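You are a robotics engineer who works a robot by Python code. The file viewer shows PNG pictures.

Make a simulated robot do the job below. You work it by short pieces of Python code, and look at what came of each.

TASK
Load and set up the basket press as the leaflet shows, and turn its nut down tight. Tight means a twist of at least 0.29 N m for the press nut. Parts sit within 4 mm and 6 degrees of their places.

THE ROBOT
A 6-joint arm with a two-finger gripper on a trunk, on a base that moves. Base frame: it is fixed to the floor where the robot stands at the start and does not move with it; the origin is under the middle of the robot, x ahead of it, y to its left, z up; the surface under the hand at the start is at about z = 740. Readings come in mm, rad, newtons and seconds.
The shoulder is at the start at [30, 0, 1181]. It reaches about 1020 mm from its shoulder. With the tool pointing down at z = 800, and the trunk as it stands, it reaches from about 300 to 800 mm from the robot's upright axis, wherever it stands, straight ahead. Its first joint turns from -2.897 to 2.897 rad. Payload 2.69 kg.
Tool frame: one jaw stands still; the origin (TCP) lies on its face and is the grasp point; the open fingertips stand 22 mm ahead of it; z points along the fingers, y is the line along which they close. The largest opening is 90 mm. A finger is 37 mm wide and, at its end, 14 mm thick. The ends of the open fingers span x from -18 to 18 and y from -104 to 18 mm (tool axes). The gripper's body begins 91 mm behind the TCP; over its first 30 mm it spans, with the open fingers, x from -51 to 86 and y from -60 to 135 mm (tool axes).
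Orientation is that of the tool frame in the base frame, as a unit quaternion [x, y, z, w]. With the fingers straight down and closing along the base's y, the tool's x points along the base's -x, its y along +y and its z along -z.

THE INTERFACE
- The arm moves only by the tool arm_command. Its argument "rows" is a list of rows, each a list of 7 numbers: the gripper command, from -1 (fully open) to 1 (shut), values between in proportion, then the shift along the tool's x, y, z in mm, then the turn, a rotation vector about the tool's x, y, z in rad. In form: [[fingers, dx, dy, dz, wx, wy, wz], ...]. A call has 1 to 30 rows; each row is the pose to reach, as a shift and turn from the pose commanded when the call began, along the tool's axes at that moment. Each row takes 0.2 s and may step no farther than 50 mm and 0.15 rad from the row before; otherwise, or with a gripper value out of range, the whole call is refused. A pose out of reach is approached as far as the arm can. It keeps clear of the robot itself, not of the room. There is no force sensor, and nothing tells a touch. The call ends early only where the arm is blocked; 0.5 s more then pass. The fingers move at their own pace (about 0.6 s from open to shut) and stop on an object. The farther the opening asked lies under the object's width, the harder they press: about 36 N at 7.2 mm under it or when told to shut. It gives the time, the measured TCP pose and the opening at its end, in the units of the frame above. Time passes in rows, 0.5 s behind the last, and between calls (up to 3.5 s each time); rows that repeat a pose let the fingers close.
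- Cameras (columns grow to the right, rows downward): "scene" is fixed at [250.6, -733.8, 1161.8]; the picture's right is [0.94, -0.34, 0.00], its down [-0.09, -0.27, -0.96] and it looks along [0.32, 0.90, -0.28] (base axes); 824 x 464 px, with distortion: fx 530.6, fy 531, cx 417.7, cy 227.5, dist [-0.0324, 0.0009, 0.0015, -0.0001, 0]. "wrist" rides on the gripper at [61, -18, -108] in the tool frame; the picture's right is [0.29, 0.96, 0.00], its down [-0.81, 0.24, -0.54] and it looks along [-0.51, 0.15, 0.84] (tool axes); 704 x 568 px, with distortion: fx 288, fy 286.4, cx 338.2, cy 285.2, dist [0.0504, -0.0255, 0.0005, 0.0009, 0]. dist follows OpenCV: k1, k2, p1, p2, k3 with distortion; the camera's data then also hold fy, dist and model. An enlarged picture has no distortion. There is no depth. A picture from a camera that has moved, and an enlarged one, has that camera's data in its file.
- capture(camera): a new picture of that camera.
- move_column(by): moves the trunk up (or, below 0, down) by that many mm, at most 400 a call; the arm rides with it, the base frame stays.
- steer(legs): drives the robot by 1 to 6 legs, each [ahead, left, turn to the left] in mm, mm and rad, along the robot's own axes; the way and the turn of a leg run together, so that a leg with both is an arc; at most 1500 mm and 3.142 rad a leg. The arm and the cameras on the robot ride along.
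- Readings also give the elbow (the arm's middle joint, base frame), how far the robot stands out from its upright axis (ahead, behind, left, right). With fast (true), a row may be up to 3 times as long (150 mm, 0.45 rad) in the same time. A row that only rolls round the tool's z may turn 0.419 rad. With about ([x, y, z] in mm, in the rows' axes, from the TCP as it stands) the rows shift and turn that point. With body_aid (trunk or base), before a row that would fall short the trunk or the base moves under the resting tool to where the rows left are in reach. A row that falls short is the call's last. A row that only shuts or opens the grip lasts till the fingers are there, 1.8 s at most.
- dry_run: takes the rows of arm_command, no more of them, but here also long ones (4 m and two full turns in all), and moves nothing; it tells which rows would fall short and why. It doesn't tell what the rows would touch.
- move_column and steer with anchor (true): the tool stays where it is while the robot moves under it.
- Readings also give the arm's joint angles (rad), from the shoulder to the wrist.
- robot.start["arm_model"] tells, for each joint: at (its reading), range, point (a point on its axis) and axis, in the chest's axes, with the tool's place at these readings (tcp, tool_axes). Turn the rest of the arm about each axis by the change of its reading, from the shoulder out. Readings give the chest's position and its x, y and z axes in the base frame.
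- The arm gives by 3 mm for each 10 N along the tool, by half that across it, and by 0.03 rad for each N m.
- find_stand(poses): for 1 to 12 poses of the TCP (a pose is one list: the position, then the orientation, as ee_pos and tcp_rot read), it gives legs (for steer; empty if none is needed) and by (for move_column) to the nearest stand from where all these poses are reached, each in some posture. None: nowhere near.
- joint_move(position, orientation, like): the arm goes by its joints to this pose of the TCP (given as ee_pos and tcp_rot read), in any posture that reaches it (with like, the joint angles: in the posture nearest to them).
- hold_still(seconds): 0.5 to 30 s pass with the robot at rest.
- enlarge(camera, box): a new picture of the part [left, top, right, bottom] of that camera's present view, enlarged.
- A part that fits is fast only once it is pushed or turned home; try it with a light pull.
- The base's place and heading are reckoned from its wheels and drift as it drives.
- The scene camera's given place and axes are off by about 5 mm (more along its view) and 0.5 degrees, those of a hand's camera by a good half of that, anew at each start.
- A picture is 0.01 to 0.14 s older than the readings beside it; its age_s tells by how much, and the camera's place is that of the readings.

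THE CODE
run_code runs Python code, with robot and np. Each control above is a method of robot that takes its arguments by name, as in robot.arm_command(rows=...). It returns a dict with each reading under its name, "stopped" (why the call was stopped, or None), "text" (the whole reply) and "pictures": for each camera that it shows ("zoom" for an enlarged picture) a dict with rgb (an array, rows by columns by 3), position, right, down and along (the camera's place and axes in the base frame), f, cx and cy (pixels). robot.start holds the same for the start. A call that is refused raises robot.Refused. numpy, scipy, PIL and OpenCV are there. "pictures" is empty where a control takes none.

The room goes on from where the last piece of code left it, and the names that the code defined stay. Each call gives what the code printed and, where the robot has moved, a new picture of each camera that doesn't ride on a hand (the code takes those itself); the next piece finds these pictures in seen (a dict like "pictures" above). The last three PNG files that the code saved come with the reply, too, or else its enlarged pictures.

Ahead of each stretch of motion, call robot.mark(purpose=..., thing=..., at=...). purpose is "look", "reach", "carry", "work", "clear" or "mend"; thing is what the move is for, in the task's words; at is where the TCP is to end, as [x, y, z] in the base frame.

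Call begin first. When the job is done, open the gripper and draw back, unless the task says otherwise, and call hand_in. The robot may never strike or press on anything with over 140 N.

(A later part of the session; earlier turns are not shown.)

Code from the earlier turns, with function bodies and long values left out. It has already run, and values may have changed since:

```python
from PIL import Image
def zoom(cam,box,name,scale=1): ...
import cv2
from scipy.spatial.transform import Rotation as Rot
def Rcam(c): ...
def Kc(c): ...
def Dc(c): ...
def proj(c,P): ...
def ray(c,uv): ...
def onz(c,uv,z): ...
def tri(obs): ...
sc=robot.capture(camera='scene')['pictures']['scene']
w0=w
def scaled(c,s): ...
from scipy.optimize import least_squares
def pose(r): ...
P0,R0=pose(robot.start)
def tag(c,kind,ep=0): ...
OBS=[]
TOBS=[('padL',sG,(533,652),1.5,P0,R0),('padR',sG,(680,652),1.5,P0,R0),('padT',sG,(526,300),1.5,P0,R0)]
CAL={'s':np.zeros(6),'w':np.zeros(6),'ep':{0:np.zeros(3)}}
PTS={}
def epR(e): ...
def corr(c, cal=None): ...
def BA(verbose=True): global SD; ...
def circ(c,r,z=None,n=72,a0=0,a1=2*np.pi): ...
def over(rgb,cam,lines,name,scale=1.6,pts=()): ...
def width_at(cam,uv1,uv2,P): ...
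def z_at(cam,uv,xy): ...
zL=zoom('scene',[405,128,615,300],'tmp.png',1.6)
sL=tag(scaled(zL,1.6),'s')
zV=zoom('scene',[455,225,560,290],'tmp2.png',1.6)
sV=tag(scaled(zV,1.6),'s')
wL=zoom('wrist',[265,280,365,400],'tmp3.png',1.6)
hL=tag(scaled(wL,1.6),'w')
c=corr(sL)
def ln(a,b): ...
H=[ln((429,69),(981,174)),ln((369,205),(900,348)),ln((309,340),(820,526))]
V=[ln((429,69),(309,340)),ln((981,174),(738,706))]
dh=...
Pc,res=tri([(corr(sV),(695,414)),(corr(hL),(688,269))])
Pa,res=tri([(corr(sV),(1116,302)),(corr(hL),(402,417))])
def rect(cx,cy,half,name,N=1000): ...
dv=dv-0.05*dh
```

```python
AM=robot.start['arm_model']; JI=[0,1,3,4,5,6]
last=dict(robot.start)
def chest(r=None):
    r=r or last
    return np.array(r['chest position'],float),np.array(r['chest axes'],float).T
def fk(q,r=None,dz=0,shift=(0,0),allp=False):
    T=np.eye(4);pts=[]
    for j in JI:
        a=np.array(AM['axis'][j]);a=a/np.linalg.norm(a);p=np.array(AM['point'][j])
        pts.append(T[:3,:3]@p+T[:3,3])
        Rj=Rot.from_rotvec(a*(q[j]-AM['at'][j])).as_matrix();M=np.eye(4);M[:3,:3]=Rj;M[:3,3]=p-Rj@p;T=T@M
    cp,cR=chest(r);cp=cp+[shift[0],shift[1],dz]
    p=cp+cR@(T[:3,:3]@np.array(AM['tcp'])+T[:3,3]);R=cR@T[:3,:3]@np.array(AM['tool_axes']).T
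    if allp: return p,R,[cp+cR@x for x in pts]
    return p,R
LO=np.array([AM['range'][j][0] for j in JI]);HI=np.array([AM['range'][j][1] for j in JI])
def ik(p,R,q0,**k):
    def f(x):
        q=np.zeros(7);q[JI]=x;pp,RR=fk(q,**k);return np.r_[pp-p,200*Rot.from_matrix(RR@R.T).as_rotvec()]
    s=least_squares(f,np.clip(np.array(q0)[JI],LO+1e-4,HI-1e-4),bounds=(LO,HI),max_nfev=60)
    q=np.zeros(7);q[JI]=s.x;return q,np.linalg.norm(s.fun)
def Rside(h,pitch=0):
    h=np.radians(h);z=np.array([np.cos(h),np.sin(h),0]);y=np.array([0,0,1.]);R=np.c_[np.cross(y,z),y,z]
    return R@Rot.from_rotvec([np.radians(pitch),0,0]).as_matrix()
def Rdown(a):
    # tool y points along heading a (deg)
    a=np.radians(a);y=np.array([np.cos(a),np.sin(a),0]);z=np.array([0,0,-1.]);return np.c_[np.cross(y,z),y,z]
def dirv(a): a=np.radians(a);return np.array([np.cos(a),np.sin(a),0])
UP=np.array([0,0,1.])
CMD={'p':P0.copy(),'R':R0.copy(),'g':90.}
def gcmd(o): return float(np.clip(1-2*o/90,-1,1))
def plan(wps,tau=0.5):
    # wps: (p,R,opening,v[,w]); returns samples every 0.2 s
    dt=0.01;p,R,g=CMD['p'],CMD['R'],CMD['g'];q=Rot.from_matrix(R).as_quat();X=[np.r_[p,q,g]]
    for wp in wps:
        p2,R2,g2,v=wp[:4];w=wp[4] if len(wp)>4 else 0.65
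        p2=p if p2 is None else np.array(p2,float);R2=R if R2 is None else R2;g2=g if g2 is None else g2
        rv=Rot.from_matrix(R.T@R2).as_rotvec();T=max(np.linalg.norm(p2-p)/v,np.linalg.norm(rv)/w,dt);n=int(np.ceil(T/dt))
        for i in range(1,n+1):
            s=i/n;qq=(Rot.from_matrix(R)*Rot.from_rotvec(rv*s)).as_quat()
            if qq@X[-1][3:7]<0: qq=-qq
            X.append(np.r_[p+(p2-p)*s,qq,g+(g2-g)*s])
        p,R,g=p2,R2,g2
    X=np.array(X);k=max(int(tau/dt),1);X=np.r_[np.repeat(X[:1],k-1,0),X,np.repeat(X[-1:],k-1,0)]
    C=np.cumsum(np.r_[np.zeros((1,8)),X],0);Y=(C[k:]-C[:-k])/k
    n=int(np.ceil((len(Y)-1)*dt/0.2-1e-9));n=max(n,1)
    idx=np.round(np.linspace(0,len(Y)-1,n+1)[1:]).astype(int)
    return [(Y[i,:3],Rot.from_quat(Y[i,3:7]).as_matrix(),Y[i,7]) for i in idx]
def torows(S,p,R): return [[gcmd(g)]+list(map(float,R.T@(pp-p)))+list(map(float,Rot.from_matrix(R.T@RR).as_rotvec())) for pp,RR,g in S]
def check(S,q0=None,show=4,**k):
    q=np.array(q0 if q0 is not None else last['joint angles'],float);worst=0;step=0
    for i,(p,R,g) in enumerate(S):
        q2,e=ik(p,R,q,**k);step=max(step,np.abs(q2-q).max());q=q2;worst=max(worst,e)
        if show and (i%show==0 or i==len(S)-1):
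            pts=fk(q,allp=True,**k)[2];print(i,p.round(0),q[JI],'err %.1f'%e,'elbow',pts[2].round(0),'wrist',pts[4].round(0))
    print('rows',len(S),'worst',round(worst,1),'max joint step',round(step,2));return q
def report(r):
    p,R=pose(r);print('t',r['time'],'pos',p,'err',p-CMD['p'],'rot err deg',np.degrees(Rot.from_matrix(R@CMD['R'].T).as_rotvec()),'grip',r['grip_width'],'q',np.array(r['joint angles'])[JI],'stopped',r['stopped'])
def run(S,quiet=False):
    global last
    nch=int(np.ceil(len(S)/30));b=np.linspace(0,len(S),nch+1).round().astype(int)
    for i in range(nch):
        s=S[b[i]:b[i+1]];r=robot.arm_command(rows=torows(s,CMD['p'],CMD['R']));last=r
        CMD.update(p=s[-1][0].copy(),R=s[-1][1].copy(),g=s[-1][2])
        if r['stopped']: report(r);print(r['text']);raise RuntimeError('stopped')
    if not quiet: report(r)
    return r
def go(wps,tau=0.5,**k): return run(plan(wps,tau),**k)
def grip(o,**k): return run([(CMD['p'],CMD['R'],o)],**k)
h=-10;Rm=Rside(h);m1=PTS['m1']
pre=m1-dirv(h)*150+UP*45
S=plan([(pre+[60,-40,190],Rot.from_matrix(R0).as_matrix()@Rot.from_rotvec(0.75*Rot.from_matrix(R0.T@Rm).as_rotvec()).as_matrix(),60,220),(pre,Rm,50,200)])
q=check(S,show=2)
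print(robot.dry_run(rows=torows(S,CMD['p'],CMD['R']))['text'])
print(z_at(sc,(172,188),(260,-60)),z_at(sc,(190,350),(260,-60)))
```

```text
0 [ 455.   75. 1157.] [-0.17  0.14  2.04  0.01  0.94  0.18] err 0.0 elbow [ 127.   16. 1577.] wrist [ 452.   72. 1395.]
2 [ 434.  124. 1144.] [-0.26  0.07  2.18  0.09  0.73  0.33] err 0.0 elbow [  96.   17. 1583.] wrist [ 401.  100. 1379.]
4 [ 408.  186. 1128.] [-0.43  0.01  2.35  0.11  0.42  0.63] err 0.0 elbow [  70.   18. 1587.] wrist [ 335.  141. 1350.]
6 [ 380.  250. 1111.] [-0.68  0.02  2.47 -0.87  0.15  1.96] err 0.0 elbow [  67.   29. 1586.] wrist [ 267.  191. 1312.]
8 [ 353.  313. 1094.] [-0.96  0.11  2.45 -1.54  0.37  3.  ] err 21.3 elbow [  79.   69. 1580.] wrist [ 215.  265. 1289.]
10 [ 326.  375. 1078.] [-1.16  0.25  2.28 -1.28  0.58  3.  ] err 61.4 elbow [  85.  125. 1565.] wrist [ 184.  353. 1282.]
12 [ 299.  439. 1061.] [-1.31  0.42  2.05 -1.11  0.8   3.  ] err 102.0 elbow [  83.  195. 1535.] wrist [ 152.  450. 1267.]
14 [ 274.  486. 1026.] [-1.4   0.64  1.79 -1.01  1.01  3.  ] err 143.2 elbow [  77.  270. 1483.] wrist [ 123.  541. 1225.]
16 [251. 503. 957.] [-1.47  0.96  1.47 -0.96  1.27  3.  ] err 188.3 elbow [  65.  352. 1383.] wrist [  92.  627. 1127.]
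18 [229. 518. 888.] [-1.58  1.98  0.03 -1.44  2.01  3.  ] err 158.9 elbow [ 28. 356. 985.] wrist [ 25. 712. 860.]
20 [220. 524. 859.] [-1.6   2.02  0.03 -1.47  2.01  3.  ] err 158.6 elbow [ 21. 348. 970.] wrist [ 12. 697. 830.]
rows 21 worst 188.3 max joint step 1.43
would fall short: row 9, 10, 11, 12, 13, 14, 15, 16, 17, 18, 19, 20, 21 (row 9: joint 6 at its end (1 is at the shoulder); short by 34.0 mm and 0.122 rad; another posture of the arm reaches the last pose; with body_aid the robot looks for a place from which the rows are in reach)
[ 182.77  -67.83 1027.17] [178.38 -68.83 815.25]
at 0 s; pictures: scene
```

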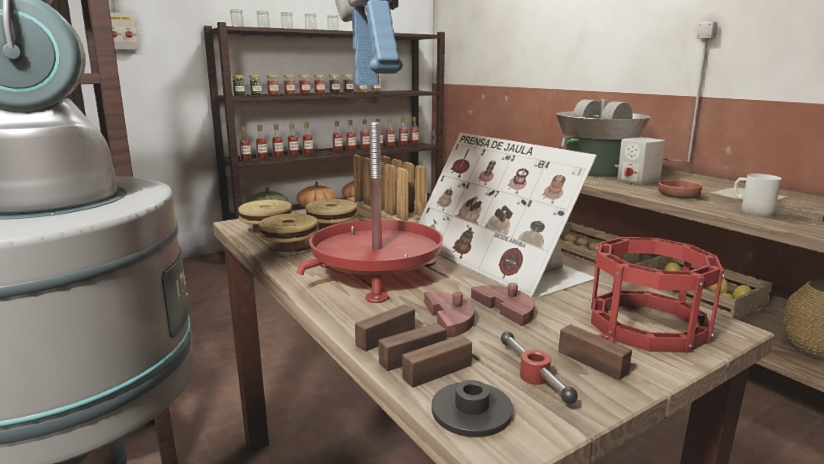

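```python
def allik(p,R,**k):
    sols=[]
    az=-np.arctan2(p[1]-chest()[0][1]-k.get('shift',(0,0))[1],p[0]-chest()[0][0]-k.get('shift',(0,0))[0])
    for q5 in(-2,-1,0,1,2):
        for q6 in(-1.2,1.2):
            for q7 in(-2,0,2):
                q,e=ik(p,R,[az,.7,0,1.8,q5,q6,q7],**k)
                if e<1 and not any(np.abs(q-s).max()<.05 for s in sols): sols.append(q)
    return sols
Sp=PTS['top']
for name,c,h in [('m1',PTS['m1'],-10),('m1',PTS['m1'],10),('m2',PTS['m2'],10),('m3',PTS['m3'],14),('top',Sp+UP*45,-10),('top',Sp+UP*45,10),('low',np.r_[Sp[:2],880],-10),('low',np.r_[Sp[:2],880],10)]:
    p=c-dirv(h)*60
    print(name,h,[s[JI] for s in allik(p,Rside(h))])
```

```text
m1 -10 [array([-1.49,  1.52,  1.33, -1.48,  1.6 , -1.86]), array([-1.49,  1.52,  1.33,  1.66, -1.6 ,  1.28])]
m1 10 [array([-1.47,  1.46,  1.68, -1.84,  1.57, -1.58]), array([-1.47,  1.46,  1.68,  1.3 , -1.57,  1.57])]
m2 10 [array([-1.57,  1.61,  1.06, -1.73,  1.49, -2.04]), array([-1.57,  1.61,  1.06,  1.41, -1.49,  1.1 ])]
m3 14 [array([-1.27,  1.54,  1.25, -2.09,  1.39, -1.87]), array([-1.27,  1.54,  1.25,  1.05, -1.39,  1.27])]
top -10 [array([-1.03,  0.7 ,  2.29, -1.93,  1.52, -1.72]), array([-1.03,  0.7 ,  2.29,  1.21, -1.51,  1.42])]
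top 10 [array([-0.85,  0.65,  2.52, -2.46,  1.6 , -1.55]), array([-0.85,  0.65,  2.52,  0.68, -1.6 ,  1.59])]
low -10 [array([-1.03,  1.29,  1.99, -1.93,  1.62, -1.44]), array([-1.03,  1.29,  1.99,  1.21, -1.62,  1.7 ])]
low 10 [array([-0.85,  1.32,  2.19, -2.43,  1.86, -1.33]), array([-0.85,  1.32,  2.19,  0.71, -1.86,  1.81])]
at 0 s; pictures: none, as the robot has not moved
```

```python
def jseg(p1,R1,q1,p2,R2,q2like,g1,g2,v=230,n=24,lift=0,w=0.7):
    qa,e1=ik(p1,R1,q1);qb,e2=ik(p2,R2,q2like);assert e1<1 and e2<1,(e1,e2)
    out=[]
    for s in np.linspace(0,1,n+1)[1:]:
        p,R=fk(qa+(qb-qa)*s);U_,_,V_=np.linalg.svd(R);out.append((p+UP*lift*np.sin(np.pi*s),U_@V_,g1+(g2-g1)*s,v,w))
    out[-1]=(p2,R2,g2,v,w);return out
def Q(*a): q=np.zeros(7);q[JI]=a;return q
h=-10;Rm=Rside(h)
pre=np.r_[m1[:2],823]-dirv(h)*135
W=jseg(CMD['p'],CMD['R'],last['joint angles'],pre,Rm,Q(-1.5,1.5,1.3,-1.5,1.6,-1.8),90,52,lift=30)
S=plan(W);q=check(S,show=2)
for p,R,g in S[::2]: print(p.round(0),R[:,2],R[:,1],'tip',(p+R@[0,-g-14,15]).round(0))
print(robot.dry_run(rows=torows(S,CMD['p'],CMD['R']))['text'])
```

```text
0 [ 458.   71. 1157.] [-0.17  0.16  2.01 -0.01  0.97  0.15] err 0.0 elbow [ 134.   17. 1575.] wrist [ 460.   73. 1395.]
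2 [ 460.   89. 1145.] [-0.24  0.22  1.97 -0.07  1.02  0.05] err 0.0 elbow [ 154.   30. 1569.] wrist [ 472.  107. 1382.]
4 [ 461.  112. 1130.] [-0.33  0.29  1.92 -0.15  1.07 -0.07] err 0.0 elbow [ 178.   49. 1558.] wrist [ 483.  152. 1364.]
6 [ 462.  136. 1115.] [-0.41  0.37  1.88 -0.23  1.12 -0.2 ] err 0.0 elbow [ 198.   73. 1546.] wrist [ 488.  200. 1342.]
8 [ 462.  160. 1099.] [-0.5   0.44  1.84 -0.31  1.17 -0.33] err 0.0 elbow [ 214.  100. 1531.] wrist [ 487.  249. 1319.]
10 [ 460.  185. 1083.] [-0.59  0.52  1.79 -0.39  1.21 -0.46] err 0.0 elbow [ 226.  130. 1515.] wrist [ 478.  298. 1292.]
12 [ 457.  212. 1066.] [-0.68  0.59  1.75 -0.47  1.26 -0.59] err 0.0 elbow [ 233.  162. 1496.] wrist [ 462.  347. 1262.]
14 [ 453.  241. 1048.] [-0.77  0.67  1.71 -0.55  1.3  -0.72] err 0.0 elbow [ 234.  196. 1475.] wrist [ 440.  395. 1229.]
16 [ 446.  271. 1030.] [-0.86  0.75  1.68 -0.64  1.33 -0.84] err 0.0 elbow [ 230.  231. 1451.] wrist [ 410.  439. 1194.]
18 [ 436.  302. 1010.] [-0.95  0.83  1.64 -0.72  1.37 -0.97] err 0.0 elbow [ 221.  265. 1425.] wrist [ 374.  479. 1156.]
20 [423. 335. 988.] [-1.04  0.92  1.6  -0.81  1.4  -1.1 ] err 0.0 elbow [ 205.  299. 1396.] wrist [ 331.  514. 1114.]
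22 [405. 369. 964.] [-1.14  1.01  1.56 -0.9   1.44 -1.23] err 0.0 elbow [ 184.  330. 1364.] wrist [ 283.  544. 1070.]
24 [382. 404. 939.] [-1.23  1.1   1.52 -0.99  1.48 -1.35] err 0.0 elbow [ 156.  358. 1328.] wrist [ 229.  566. 1022.]
26 [353. 438. 912.] [-1.33  1.2   1.47 -1.08  1.52 -1.48] err 0.0 elbow [ 124.  381. 1290.] wrist [172. 579. 973.]
28 [318. 470. 883.] [-1.43  1.31  1.42 -1.17  1.56 -1.62] err 0.0 elbow [  86.  397. 1249.] wrist [112. 583. 922.]
30 [277. 499. 852.] [-1.53  1.41  1.36 -1.27  1.6  -1.76] err 0.0 elbow [  46.  406. 1205.] wrist [ 52. 577. 870.]
32 [240. 519. 826.] [-1.61  1.5   1.31 -1.34  1.64 -1.87] err 0.0 elbow [  13.  406. 1170.] wrist [  6. 565. 828.]
33 [235. 521. 823.] [-1.62  1.51  1.3  -1.35  1.64 -1.89] err 0.0 elbow [   9.  406. 1165.] wrist [  0. 563. 823.]
rows 34 worst 0.0 max joint step 0.07
[ 458.   71. 1157.] [-0.01 -0.01 -1.  ] [-0.03  1.   -0.01] tip [ 461.  -32. 1143.]
[ 460.   89. 1145.] [-0.05 -0.07 -1.  ] [-0.23  0.97 -0.06] tip [ 482.  -11. 1137.]
[ 461.  112. 1130.] [-0.09 -0.17 -0.98] [-0.47  0.88 -0.11] tip [ 506.   22. 1126.]
[ 462.  136. 1115.] [-0.11 -0.27 -0.96] [-0.68  0.72 -0.13] tip [ 526.   61. 1113.]
[ 462.  160. 1099.] [-0.1  -0.37 -0.92] [-0.84  0.52 -0.12] tip [ 540.  104. 1097.]
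[ 460.  185. 1083.] [-0.07 -0.47 -0.88] [-0.95  0.3  -0.08] tip [ 548.  150. 1077.]
[ 457.  212. 1066.] [-0.02 -0.57 -0.82] [-1.    0.05 -0.01] tip [ 548.  199. 1055.]
[ 453.  241. 1048.] [ 0.06 -0.65 -0.76] [-0.98 -0.18  0.08] tip [ 540.  247. 1030.]
[ 446.  271. 1030.] [ 0.15 -0.71 -0.69] [-0.9  -0.39  0.2 ] tip [ 526.  293. 1002.]
[ 436.  302. 1010.] [ 0.26 -0.74 -0.61] [-0.78 -0.54  0.33] tip [505. 336. 973.]
[423. 335. 988.] [ 0.39 -0.75 -0.53] [-0.61 -0.64  0.46] tip [478. 376. 942.]
[405. 369. 964.] [ 0.51 -0.73 -0.44] [-0.44 -0.67  0.6 ] tip [447. 411. 910.]
[382. 404. 939.] [ 0.64 -0.68 -0.35] [-0.26 -0.63  0.73] tip [412. 441. 878.]
[353. 438. 912.] [ 0.76 -0.59 -0.26] [-0.12 -0.52  0.84] tip [373. 467. 846.]
[318. 470. 883.] [ 0.86 -0.47 -0.17] [-0.02 -0.37  0.93] tip [333. 489. 814.]
[277. 499. 852.] [ 0.94 -0.33 -0.08] [ 0.02 -0.18  0.98] tip [290. 506. 783.]
[240. 519. 826.] [ 0.98 -0.19 -0.01] [ 0.   -0.02  1.  ] tip [254. 517. 760.]
Traceback (most recent call last):
  File "code16", line 14, in <module>
    print(robot.dry_run(rows=torows(S,CMD['p'],CMD['R']))['text'])
          ~~~~~~~~~~~~~^^^^^^^^^^^^^^^^^^^^^^^^^^^^^^^^^^
Refused: the rows must be a list of 1 to 30 entries
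at 0 s; pictures: none, as the robot has not moved
```

```python
def boxpts(x,y,z,d=12):
    g=[np.linspace(a,b,max(2,int(np.ceil((b-a)/d))+1)) for a,b in(x,y,z)]
    return np.stack(np.meshgrid(*g),-1).reshape(-1,3)
BODY=np.r_[boxpts((-51,86),(-60,135),(-160,-91)),boxpts((-60,60),(-60,60),(-290,-160),20)]
def handpts(g):
    F=np.r_[boxpts((-18,18),(0,18),(-20,22),8),boxpts((-18,18),(0,35),(-91,-20),8)]
    M=boxpts((-18,18),(-18,0),(-91,22),8);M[:,1]-=g*(M[:,2]+150)/172
    return np.r_[BODY,F,M]
def dcyl(X,c,r,z0,z1):
    a=np.linalg.norm(X[:,:2]-np.array(c)[:2],axis=1)-r;b=np.maximum(z0-X[:,2],X[:,2]-z1)
    return (np.minimum(np.maximum(a,b),0)+np.hypot(np.maximum(a,0),np.maximum(b,0))).min()
def dbox(X,c,ang,half):
    Y=np.abs((X-np.array(c))@Rot.from_rotvec([0,0,np.radians(ang)]).as_matrix())-half
    return (np.minimum(Y.max(1),0)+np.linalg.norm(np.maximum(Y,0),axis=1)).min()
def UV(u,v,z=0): return dirv(14)*u+dirv(104)*v+UP*z
OBST={'spindle':lambda X:dcyl(X,PTS['top'],11,800,PTS['top'][2]),'tray':lambda X:dcyl(X,PTS['top'],138,780,824),
'table':lambda X:dbox(X,UV(700,185,720),14,[328,605,22]),'rack':lambda X:dbox(X,UV(817,505,826),14,[50,170,85]),
'leaflet':lambda X:dbox(X,UV(860,150,870),14,[115,235,130]),'robot':lambda X:dcyl(X,last['robot x, y, heading'],210,0,1040)}
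for n in('m1','m2','m3'): OBST[n]=lambda X,n=n:dcyl(X,PTS[n],68,781,814); OBST['ped'+n]=lambda X,n=n:dcyl(X,PTS[n],36,745,781)
def clear(S,held=None,skip=(),lim=60):
    out={}
    for i,(p,R,g) in enumerate(S):
        H=handpts(g)
        if held is not None: H=np.r_[H,held]
        X=p+H@R.T
        for k,f in OBST.items():
            if k in skip: continue
            d=f(X)
            if k not in out or d<out[k][0]: out[k]=(round(float(d),1),i)
    print({k:v for k,v in out.items() if v[0]<lim})
def bez(C,s):
    C=[np.array(c,float) for c in C]
    while len(C)>1: C=[a+(b-a)*s for a,b in zip(C[:-1],C[1:])]
    return C[0]
def dry(S):
    idx=np.linspace(0,len(S)-1,min(30,len(S))).round().astype(int)
    print(robot.dry_run(rows=torows([S[i] for i in idx],CMD['p'],CMD['R']))['text'])
n=30;W=jseg(CMD['p'],CMD['R'],last['joint angles'],pre,Rm,Q(-1.5,1.5,1.3,-1.5,1.6,-1.8),90,52,n=n)
C=[CMD['p'],(400,250,1230),(270,500,1130),pre+UP*90,pre]
W2=[]
for i,s in enumerate(np.linspace(0,1,n+1)[1:]):
    j=min(n-1,int(round((i+1)/0.9))-1)
    W2.append((bez(C,s),W[j][1],W[j][2],220,0.7))
S=plan(W2);q=check(S,show=3);clear(S);dry(S)
```

```text
0 [ 456.   74. 1160.] [-0.18  0.16  2.01 -0.01  0.98  0.15] err 0.0 elbow [ 131.   18. 1576.] wrist [ 458.   76. 1398.]
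3 [ 435.  132. 1175.] [-0.37  0.18  1.94 -0.1   1.14  0.05] err 0.0 elbow [ 136.   40. 1573.] wrist [ 454.  162. 1410.]
6 [ 414.  187. 1179.] [-0.55  0.25  1.86 -0.19  1.28 -0.12] err 0.0 elbow [ 150.   73. 1564.] wrist [ 440.  253. 1406.]
9 [ 388.  246. 1172.] [-0.74  0.35  1.77 -0.26  1.4  -0.3 ] err 0.0 elbow [ 160.  119. 1549.] wrist [ 410.  349. 1386.]
12 [ 358.  311. 1152.] [-0.93  0.48  1.67 -0.33  1.51 -0.49] err 0.0 elbow [ 164.  180. 1522.] wrist [ 362.  448. 1347.]
15 [ 329.  369. 1122.] [-1.1   0.64  1.57 -0.42  1.59 -0.7 ] err 0.0 elbow [ 155.  243. 1484.] wrist [ 304.  532. 1294.]
18 [ 310.  405. 1094.] [-1.22  0.76  1.5  -0.54  1.65 -0.95] err 0.0 elbow [ 137.  289. 1448.] wrist [ 246.  583. 1239.]
21 [ 285.  448. 1048.] [-1.34  0.92  1.42 -0.66  1.68 -1.19] err 0.0 elbow [ 110.  337. 1395.] wrist [ 177.  626. 1163.]
24 [264. 482. 993.] [-1.45  1.08  1.36 -0.82  1.69 -1.43] err 0.0 elbow [  77.  374. 1337.] wrist [ 110.  644. 1077.]
27 [251. 502. 946.] [-1.53  1.21  1.36 -1.    1.67 -1.64] err 0.0 elbow [  46.  393. 1288.] wrist [ 56. 630. 996.]
30 [241. 515. 897.] [-1.59  1.33  1.39 -1.22  1.64 -1.81] err 0.0 elbow [  21.  403. 1240.] wrist [ 16. 591. 914.]
33 [235. 521. 832.] [-1.62  1.49  1.33 -1.35  1.64 -1.89] err 0.0 elbow [   9.  406. 1174.] wrist [  1. 563. 832.]
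34 [235. 521. 823.] [-1.62  1.51  1.3  -1.35  1.64 -1.89] err 0.0 elbow [   9.  406. 1165.] wrist [  0. 563. 823.]
rows 35 worst 0.0 max joint step 0.09
{'table': (11.0, 34), 'm1': (41.9, 30)}
would fall short: row 22, 23, 24, 25, 26, 27, 28, 29, 30 (row 22: joint 6 at its end (1 is at the shoulder); short by 16.0 mm and 2.147 rad; another posture of the arm reaches the last pose; with body_aid the robot looks for a place from which the rows are in reach)
at 0 s; pictures: scene
```

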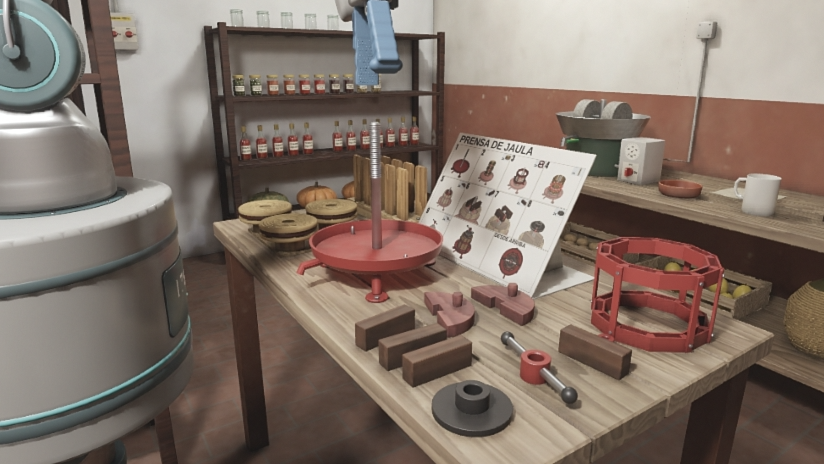

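```python
def torows(S,p,R):
    rows=[];prev=np.zeros(3)
    for pp,RR,g in S:
        rv=Rot.from_matrix(R.T@RR).as_rotvec();a=np.linalg.norm(rv)
        if a>1e-6:
            alt=rv/a*(a-2*np.pi)
            if np.linalg.norm(alt-prev)<np.linalg.norm(rv-prev): rv=alt
        prev=rv;rows.append([gcmd(g)]+list(map(float,R.T@(pp-p)))+list(map(float,rv)))
    return rows
dry(S)
rw=np.array(torows(S,CMD['p'],CMD['R']));print(np.linalg.norm(np.diff(rw[:,4:],axis=0),axis=1).max(),np.linalg.norm(np.diff(rw[:,1:4],axis=0),axis=1).max())
```

```text
every row is in reach
0.21231408249103642 25.452482374532405
at 0 s; pictures: scene
```

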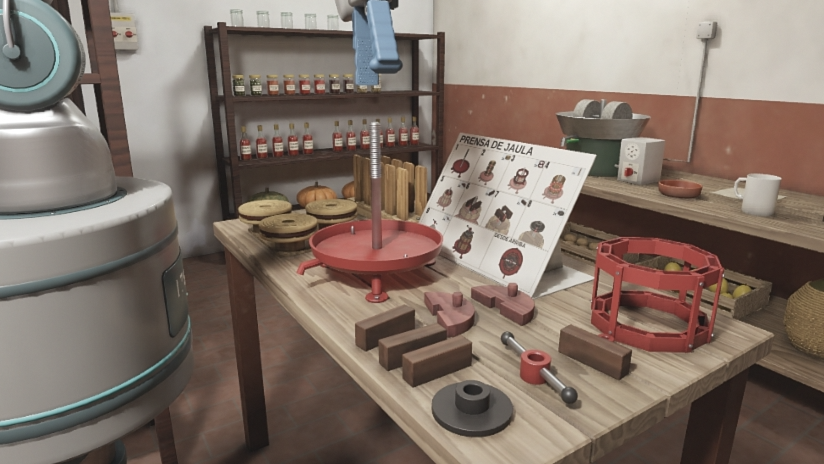

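```python
robot.mark(purpose='reach',thing='first filled mat',at=list(map(float,np.r_[m1[:2],816]-dirv(h)*60)))
Sall=S
r=run(Sall[:19])
print(r['text'])
def snap(kind,box=None,name='a.png',scale=1.6,ep=None):
    cam={'s':'scene','w':'wrist'}[kind]
    if box is None: z=robot.capture(camera=cam)['pictures'][cam]
    else: z=robot.enlarge(camera=cam,box=[int(b) for b in box])['pictures']['zoom']
    im=Image.fromarray(z['rgb']);im=im.resize((int(round(im.width*scale)),int(round(im.height*scale))),Image.LANCZOS)
    if name: im.save(name)
    c=tag(scaled(z,scale),kind,EP if ep is None else ep);c['img']=np.array(im);c['P'],c['R']=pose(last);return c
EP=0
w1=snap('w',None,'a.png',1.5)
s1=snap('s',[130,0,370,180],'b.png')
```

```text
t 5.4 pos [ 309.   405.  1093.4] err [-0.73 -0.25 -0.58] rot err deg [-0.    0.28  0.05] grip 69.8 q [-1.22  0.75  1.52 -0.53  1.64 -0.95] stopped None
time: 5.4
ee_pos: [309.0, 405.0, 1093.4]
tcp_rot: [0.828, -0.346, 0.296, 0.326]
grip_width: 69.8
joint angles: [-1.216, 0.749, 0.0, 1.518, -0.534, 1.642, -0.951]
elbow: [134.4, 286.1, 1449.1]
joints allow a turn about the tool's z of: [3.84, -1.92]
trunk travel left (down, up): [-250.0, 290.0]
robot x, y, heading: [-0.6, 0.5, -0.001]
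stands out: [389.0, 270.0, 638.0, 270.0]
chest position: [1.9, 3.7, 1180.5]
chest axes: [[1.0, 0.0, -0.0015], [0.0, 1.0, -0.0028], [0.0015, 0.0028, 1.0]]
at 5 s; pictures: scene, a.png, b.png
```

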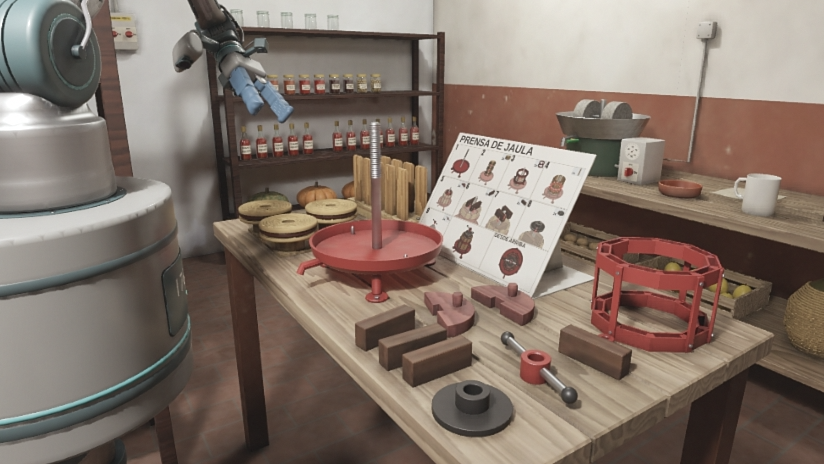

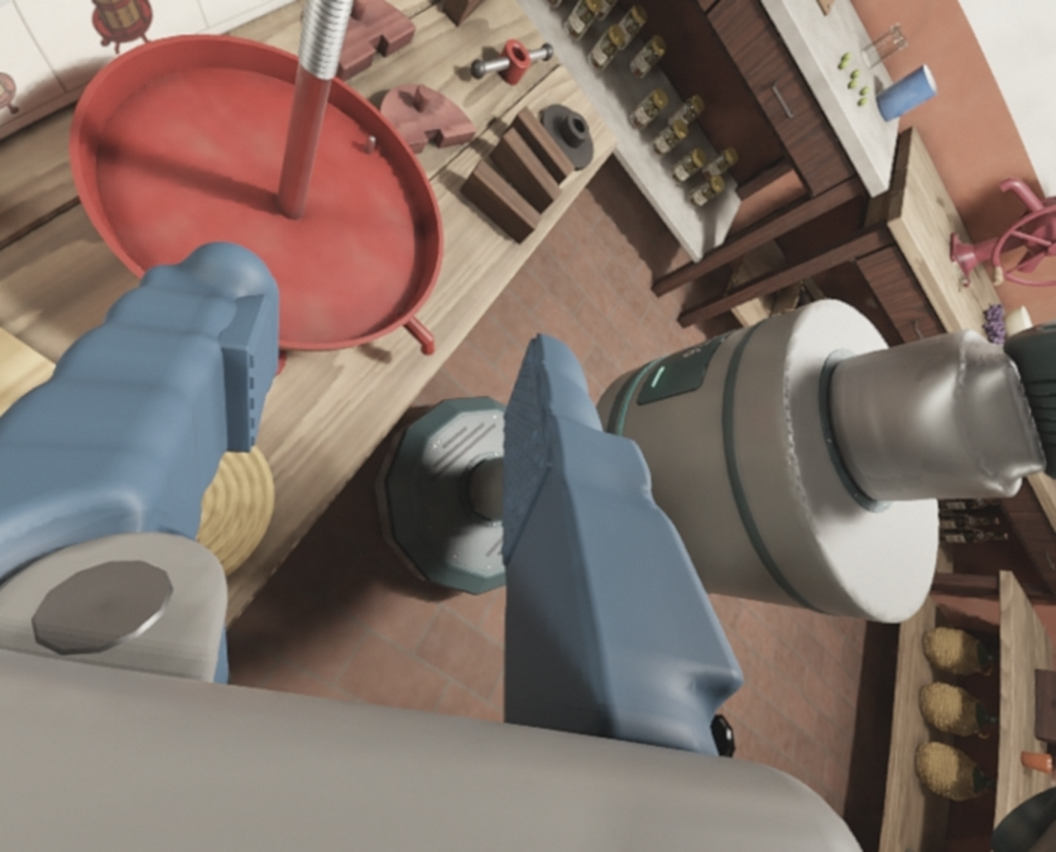

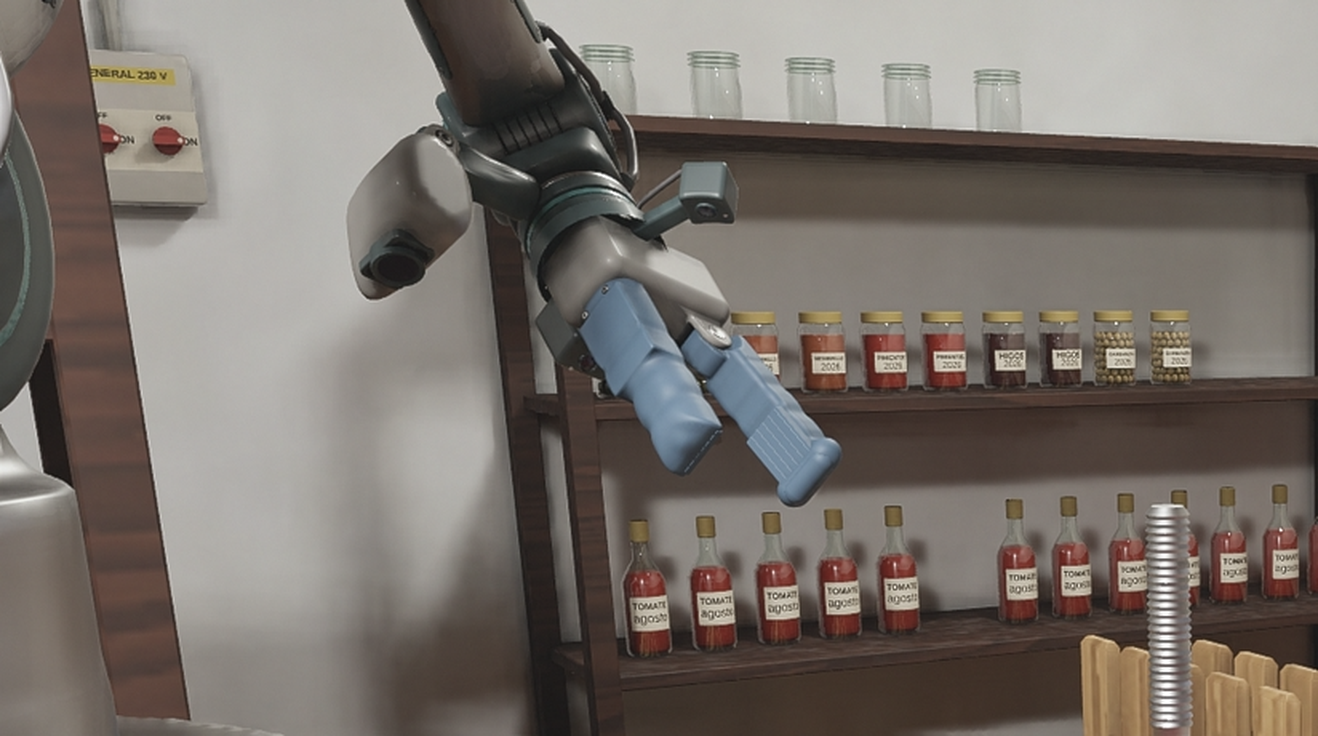

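```python
s1=snap('s',[165,10,310,130],'b.png')
p,R=pose(last)
def T2W(X,p=None,R=None):
    if p is None: p,R=pose(last)
    return p+np.atleast_2d(np.array(X,float))@R.T
def boxl(x,y,z):
    c=[(x[0],y[0]),(x[1],y[0]),(x[1],y[1]),(x[0],y[1]),(x[0],y[0])]
    return [np.array([(a,b,zz) for a,b in c]) for zz in z]+[np.array([(a,b,z[0]),(a,b,z[1])]) for a,b in c[:4]]
L=[(T2W([[0,0,22],[0,0,-238]]),0),(T2W([[0,0,-150],[100,0,-150]]),3),(T2W([[0,0,-150],[0,100,-150]]),1)]+[(T2W(b),2) for b in boxl((-51,86),(-60,135),(-91,-121))]
over(s1['img'],s1,L,'b.png',1,pts=[T2W([61,-18,-108]),T2W([15,0,22]),T2W([-15,0,22]),T2W([0,-69.8,0])])
cc=corr(s1);print('cam in tool',R.T@(cc['position']-p))
for uv in [(700,250)]: print(R.T@ray(cc,uv)[0])
```

```text
cam in tool [448.47 691.98 790.94]
[-0.34 -0.57 -0.75]
at 5 s; pictures: b.png
```

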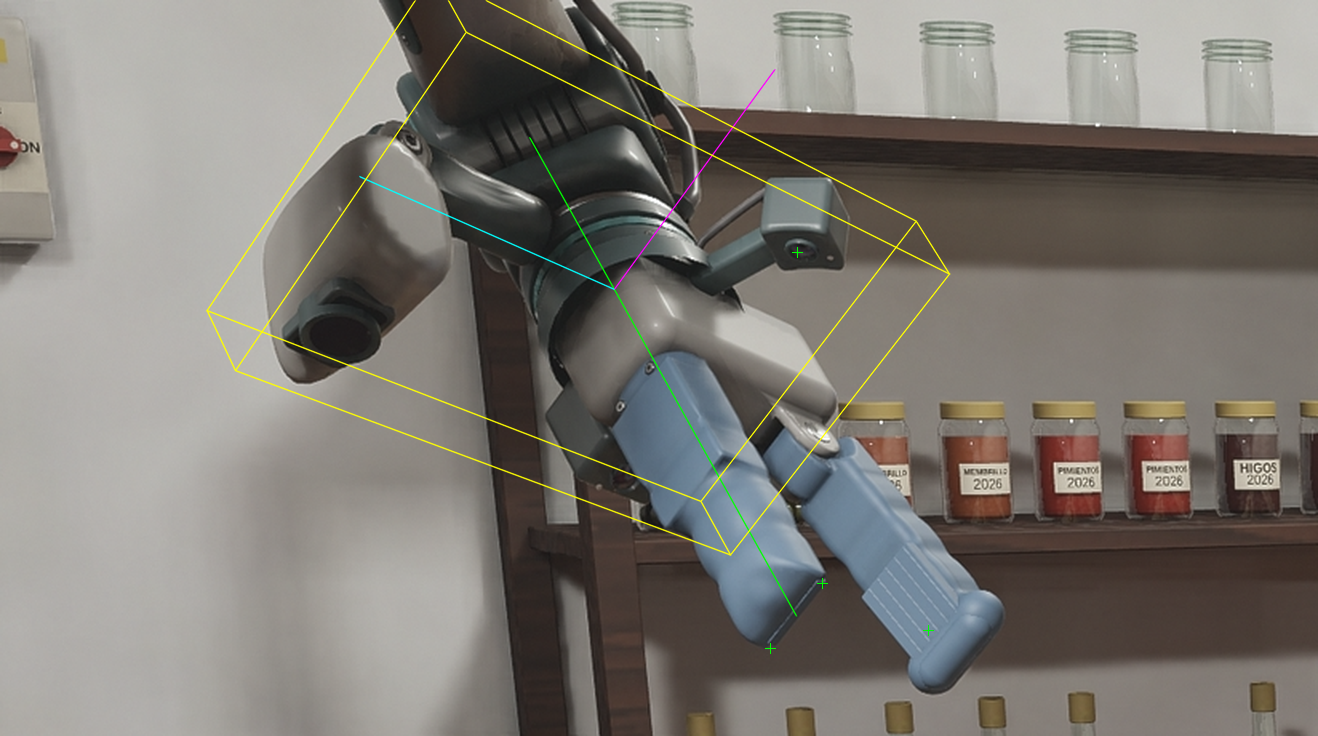

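```python
def ontool(c,uv,axis=0,val=15.):
    cc=corr(c);E,t=epR(CAL['ep'][c['ep']]);p=E@c['P']+t;R=E@c['R']
    o=R.T@(cc['position']-p);d=ray(cc,uv)@R
    return o+d*((val-o[axis])/d[:,axis])[:,None]
w0s=scaled(w0,1);w0s['P'],w0s['R']=P0,R0
print('70',ontool(w1,[(262,296),(250,352),(247,450),(222,345),(228,450),(130,605)],0,15))
print('bulb',ontool(w1,[(228,275)],0,15))
print('90',ontool(w0s,[(110,188),(109,222),(108,302),(88,228),(70,402)],0,15))
w1a=snap('w',[130,0,420,234],'a.png')
s1f=snap('s',[225,62,305,128],'b.png')
```

```text
70 [[ 15.   -66.36  -1.37]
 [ 15.   -56.01 -29.11]
 [ 15.   -43.42 -56.59]
 [ 15.   -60.93 -29.17]
 [ 15.   -45.5  -57.42]
 [ 15.   -41.86 -81.35]]
bulb [[ 15.   -77.51   5.66]]
90 [[ 15.   -83.04 -10.49]
 [ 15.   -70.28 -31.96]
 [ 15.   -52.17 -61.95]
 [ 15.   -71.76 -37.5 ]
 [ 15.   -44.31 -82.56]]
at 5 s; pictures: a.png, b.png
```

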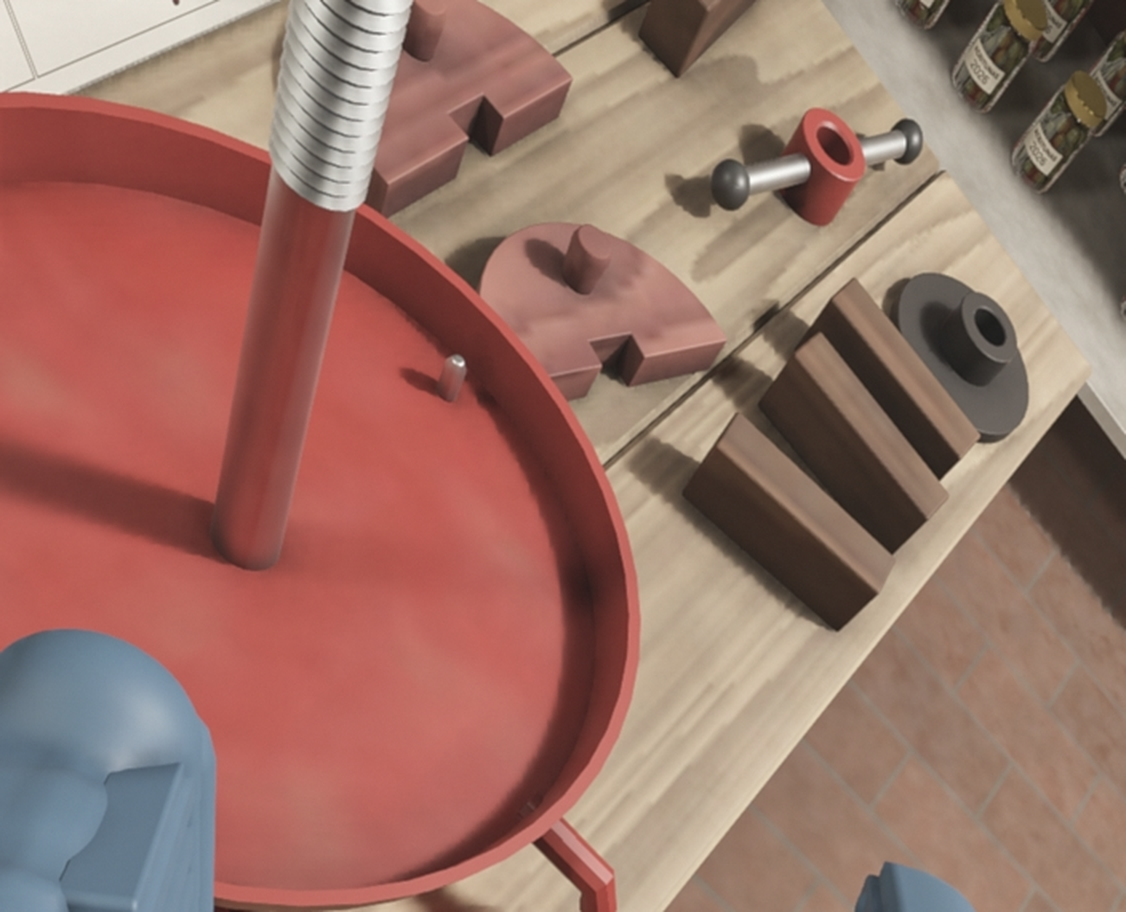

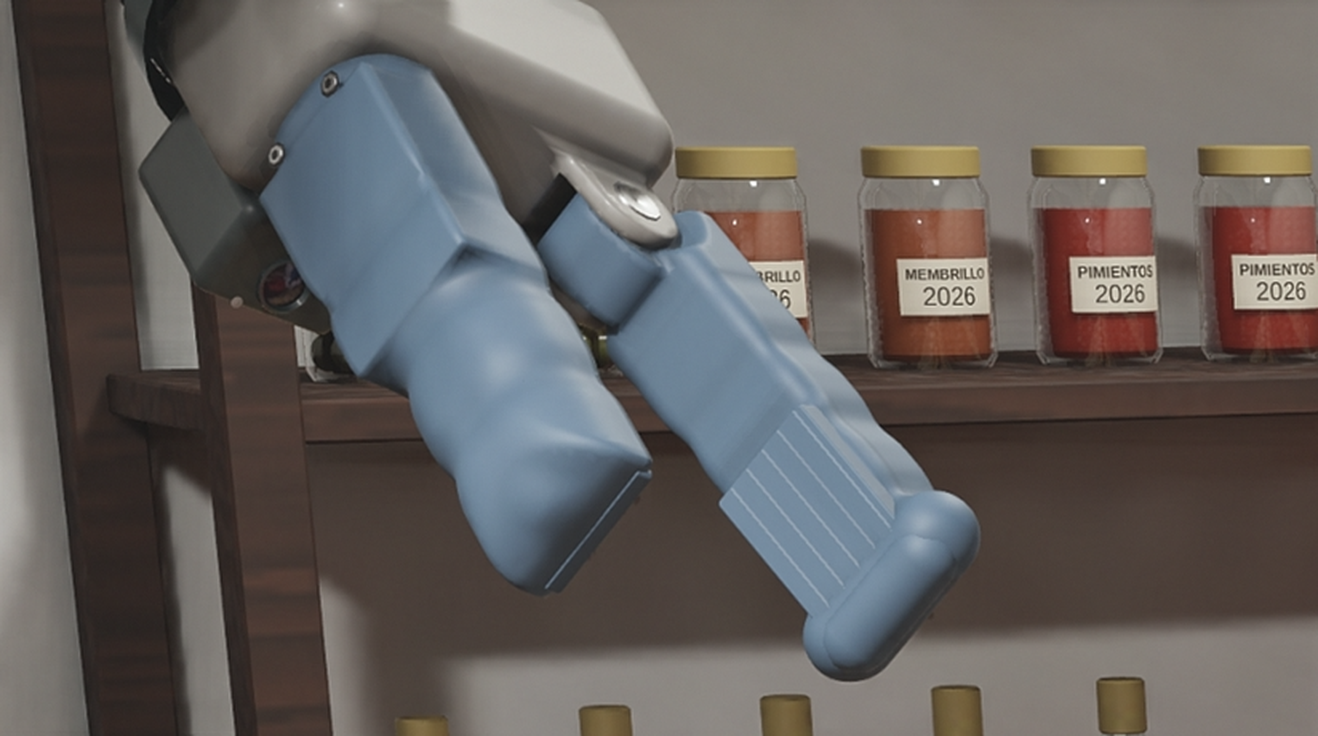

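```python
for n,uv in {'pinR':(456,359),'sbase':(246,544),'nut':(834,144),'ball':(730,184),'hub':(990,324),'L1k':(594,244),'L1b':(724,342),'A4':(738,413),'A1':(875,595),'A2':(893,559),'L2b':(571,79)}.items():
    print(n,proj(corr(w1a),PTS[n])[0]-uv);OBS.append((n,w1a,uv,2.0))
p,R=pose(last)
TOBS+= [('padL',s1f,(652,474),3,p,R),('padR',s1f,(555,592),3,p,R)]
BA()
for n in ['top','sbase','m1','m2','m3','pinL','pinR','Cb','F1']: print(n,PTS[n],SD[n])
```

```text
pinR [-10.42  -2.68]
sbase [-9.05 -8.49]
nut [-4.78 -2.49]
ball [-5.99 -2.24]
hub [-5.04  0.25]
L1k [-7.41 -5.25]
L1b [-4.84 -5.61]
A4 [-28.46  27.87]
A1 [-4.17 -2.98]
A2 [-3.46 -2.82]
L2b [-6.9  -5.41]
scene [0.59 0.02 0.16] [ 0.27 -1.68 -1.21] sd [0.09 0.12 0.05] [1.89 1.84 4.34]
wrist [ 0.02 -0.    0.05] [-1.63  0.4  -0.34] sd [0.09 0.08 0.1 ] [0.96 0.98 1.05]
rms 1.341759089153181 0.18236926505321016
  big A4 w (738, 413) [-19.99  29.76]
top [ 522.83  279.49 1058.33] [0.94 0.81 0.83]
sbase [522.69 279.55 801.35] [0.97 0.74 1.66]
m1 [366.49 496.15 813.67] [0.92 2.49 1.89]
m2 [325.34 660.39 813.63] [1.17 3.36 1.9 ]
m3 [490.33 613.89 813.62] [1.52 3.22 1.9 ]
pinL [496.34 387.49 818.93] [1.18 1.77 1.62]
pinR [550.01 172.67 818.95] [1.09 0.74 1.58]
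Cb [ 450.53 -113.42  742.39] [0.72 1.5  2.03]
F1 [670.1  558.57 909.42] [1.99 2.56 1.55]
at 5 s; pictures: none, as the robot has not moved
```

```python
OBS[:]=[o for o in OBS if not(o[0]=='A4' and o[1] is w1a)]
BA()
r=run(Sall[19:])
w2=snap('w',None,'a.png',1.5)
s2=snap('s',[170,160,350,265],'b.png')
```

```text
scene [ 0.56 -0.03  0.16] [-0.21 -0.86 -2.76] sd [0.09 0.12 0.05] [1.89 1.83 4.34]
wrist [0.04 0.02 0.01] [-1.59  0.3  -0.54] sd [0.09 0.08 0.1 ] [0.95 0.98 1.05]
rms 0.4412545681194869 0.18834512711846743
t 9.1 pos [231.3 521.9 824. ] err [-3.28  0.47  1.  ] rot err deg [ 0.17 -0.07  0.08] grip 52.4 q [-1.63  1.5   1.32 -1.35  1.64 -1.87] stopped None
at 9 s; pictures: scene, a.png, b.png
```

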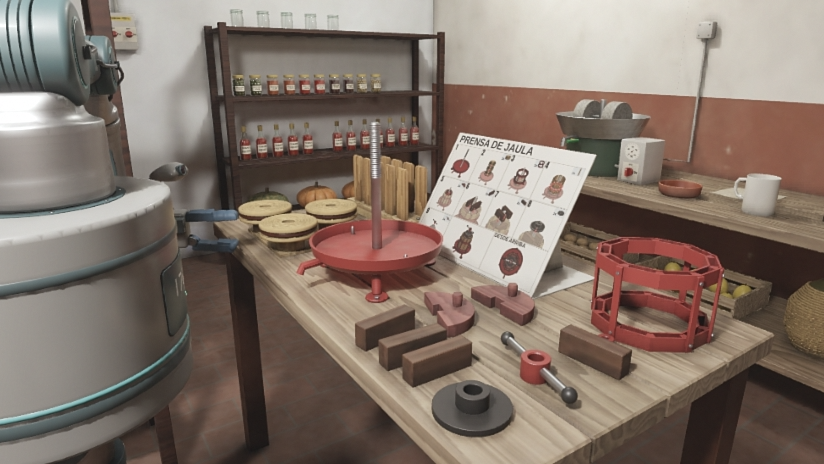

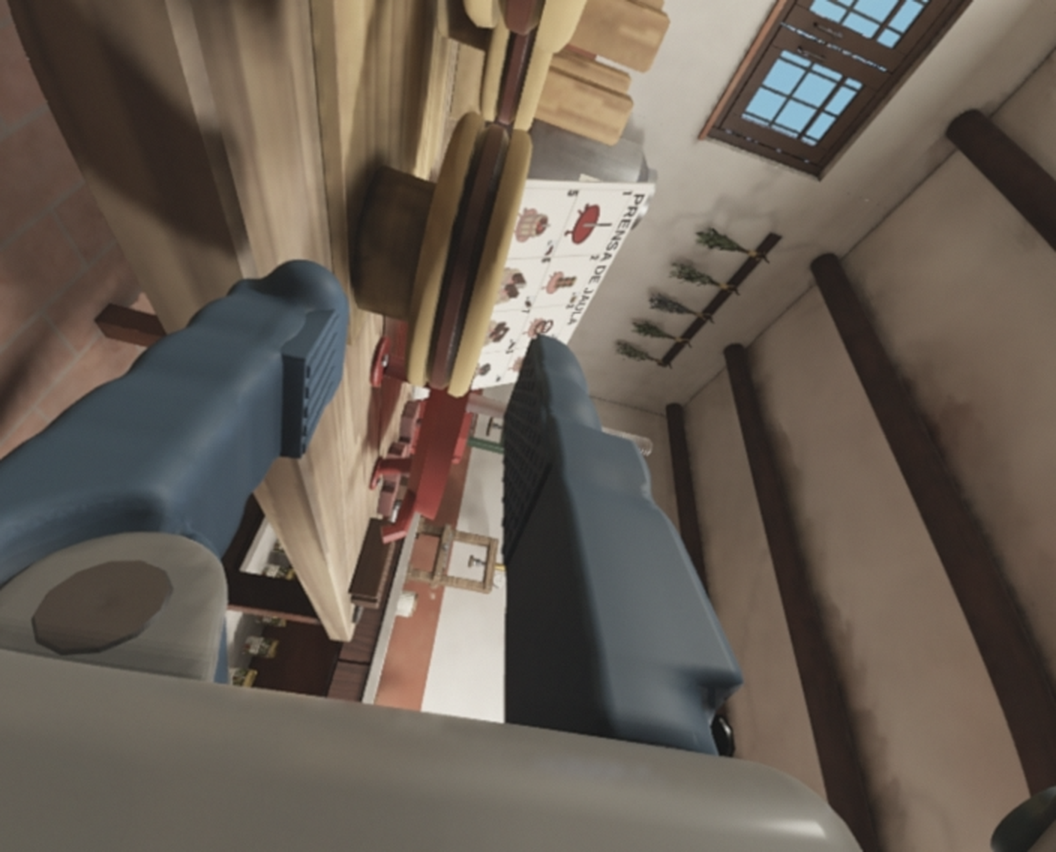

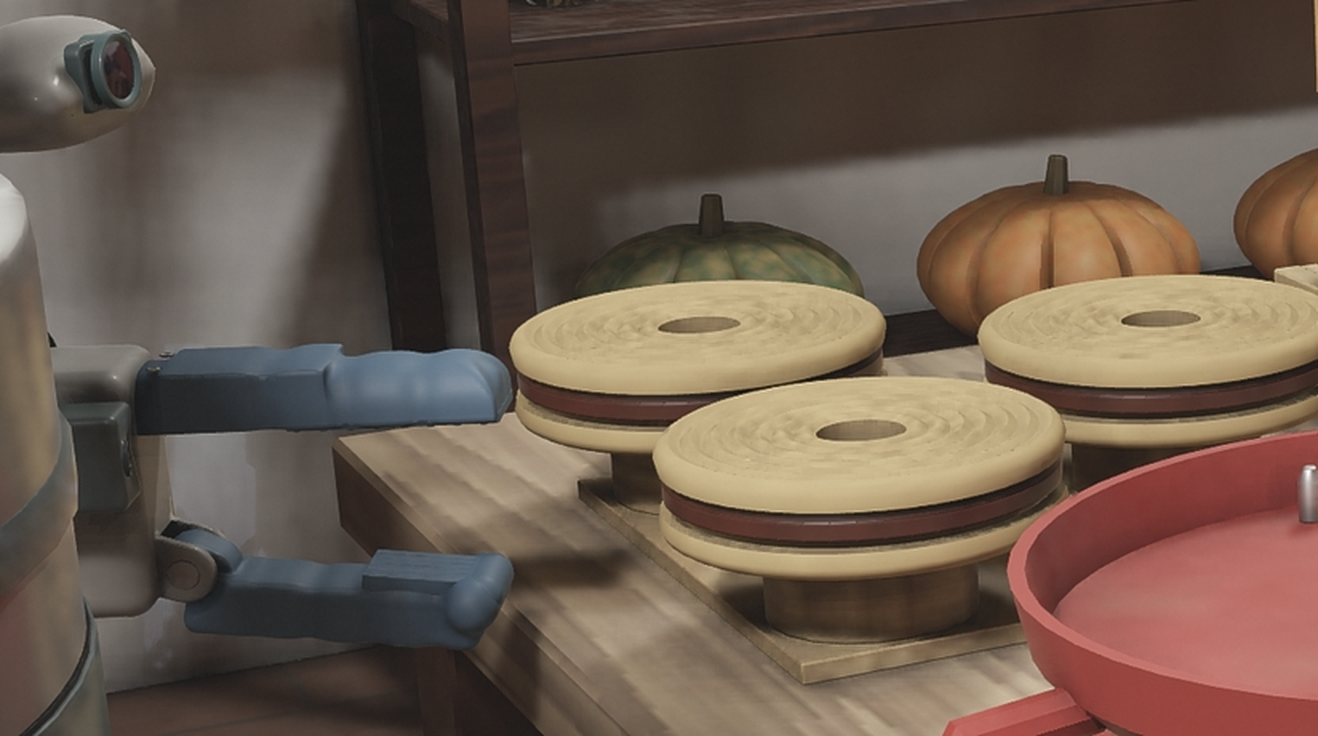

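```python
w2a=snap('w',[200,50,420,290],'a.png',1.5)
m1=PTS['m1']
def matl(c,top): return [circ(c,67.6,top-4.5),circ(c,67.6,top-28.5),circ(c,63,top),circ(c,63,top-33)]
over(w2a['img'],w2a,matl(m1,m1[2])+[circ(m1,35.6,751)],'a.png',1)
print(ontool(s2,[(494,422),(505,375),(470,352),(330,362),(140,432),(140,375),(100,380),(182,575),(190,630),(340,643),(465,648),(462,618),(363,573),(445,575),(150,612),(135,500)],0,-15))
```

```text
[[-15.     1.35  21.41]
 [-15.    17.16  26.37]
 [-15.    25.41  16.16]
 [-15.    23.94 -27.61]
 [-15.     3.12 -88.49]
 [-15.    22.17 -86.21]
 [-15.    21.05 -98.53]
 [-15.   -46.12 -81.36]
 [-15.   -65.26 -81.1 ]
 [-15.   -72.5  -34.7 ]
 [-15.   -76.56   4.73]
 [-15.   -65.95   4.8 ]
 [-15.   -48.5  -24.91]
 [-15.   -50.61   0.87]
 [-15.   -58.33 -92.75]
 [-15.   -19.75 -92.77]]
at 9 s; pictures: a.png
```

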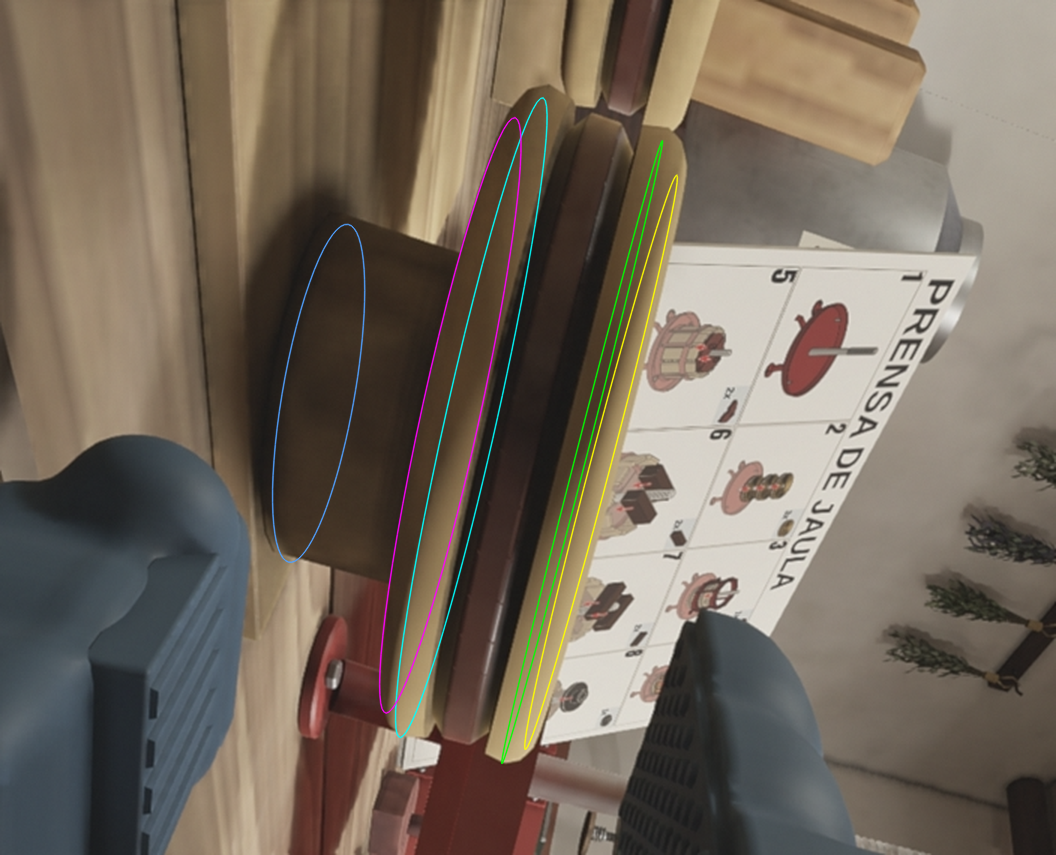

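```python
g1=np.r_[m1[:2],815]-dirv(h)*60+dirv(h+90)*1.0
r=go([(np.r_[m1[:2],819]-dirv(h)*100,None,44,120),(g1+UP*3,None,44,100),(g1,None,42,30)],tau=0.4)
print(g1)
w3=snap('w',None,'a.png',1.5)
s3=snap('s',[170,160,350,265],'b.png')
```

```text
t 10.8 pos [304.5 509.  815.9] err [-3.31  0.89  0.9 ] rot err deg [ 0.   0.  -0.1] grip 41.7 q [-1.5   1.51  1.35 -1.47  1.6  -1.85] stopped None
[307.81 508.11 815.  ]
at 11 s; pictures: scene, a.png, b.png
```

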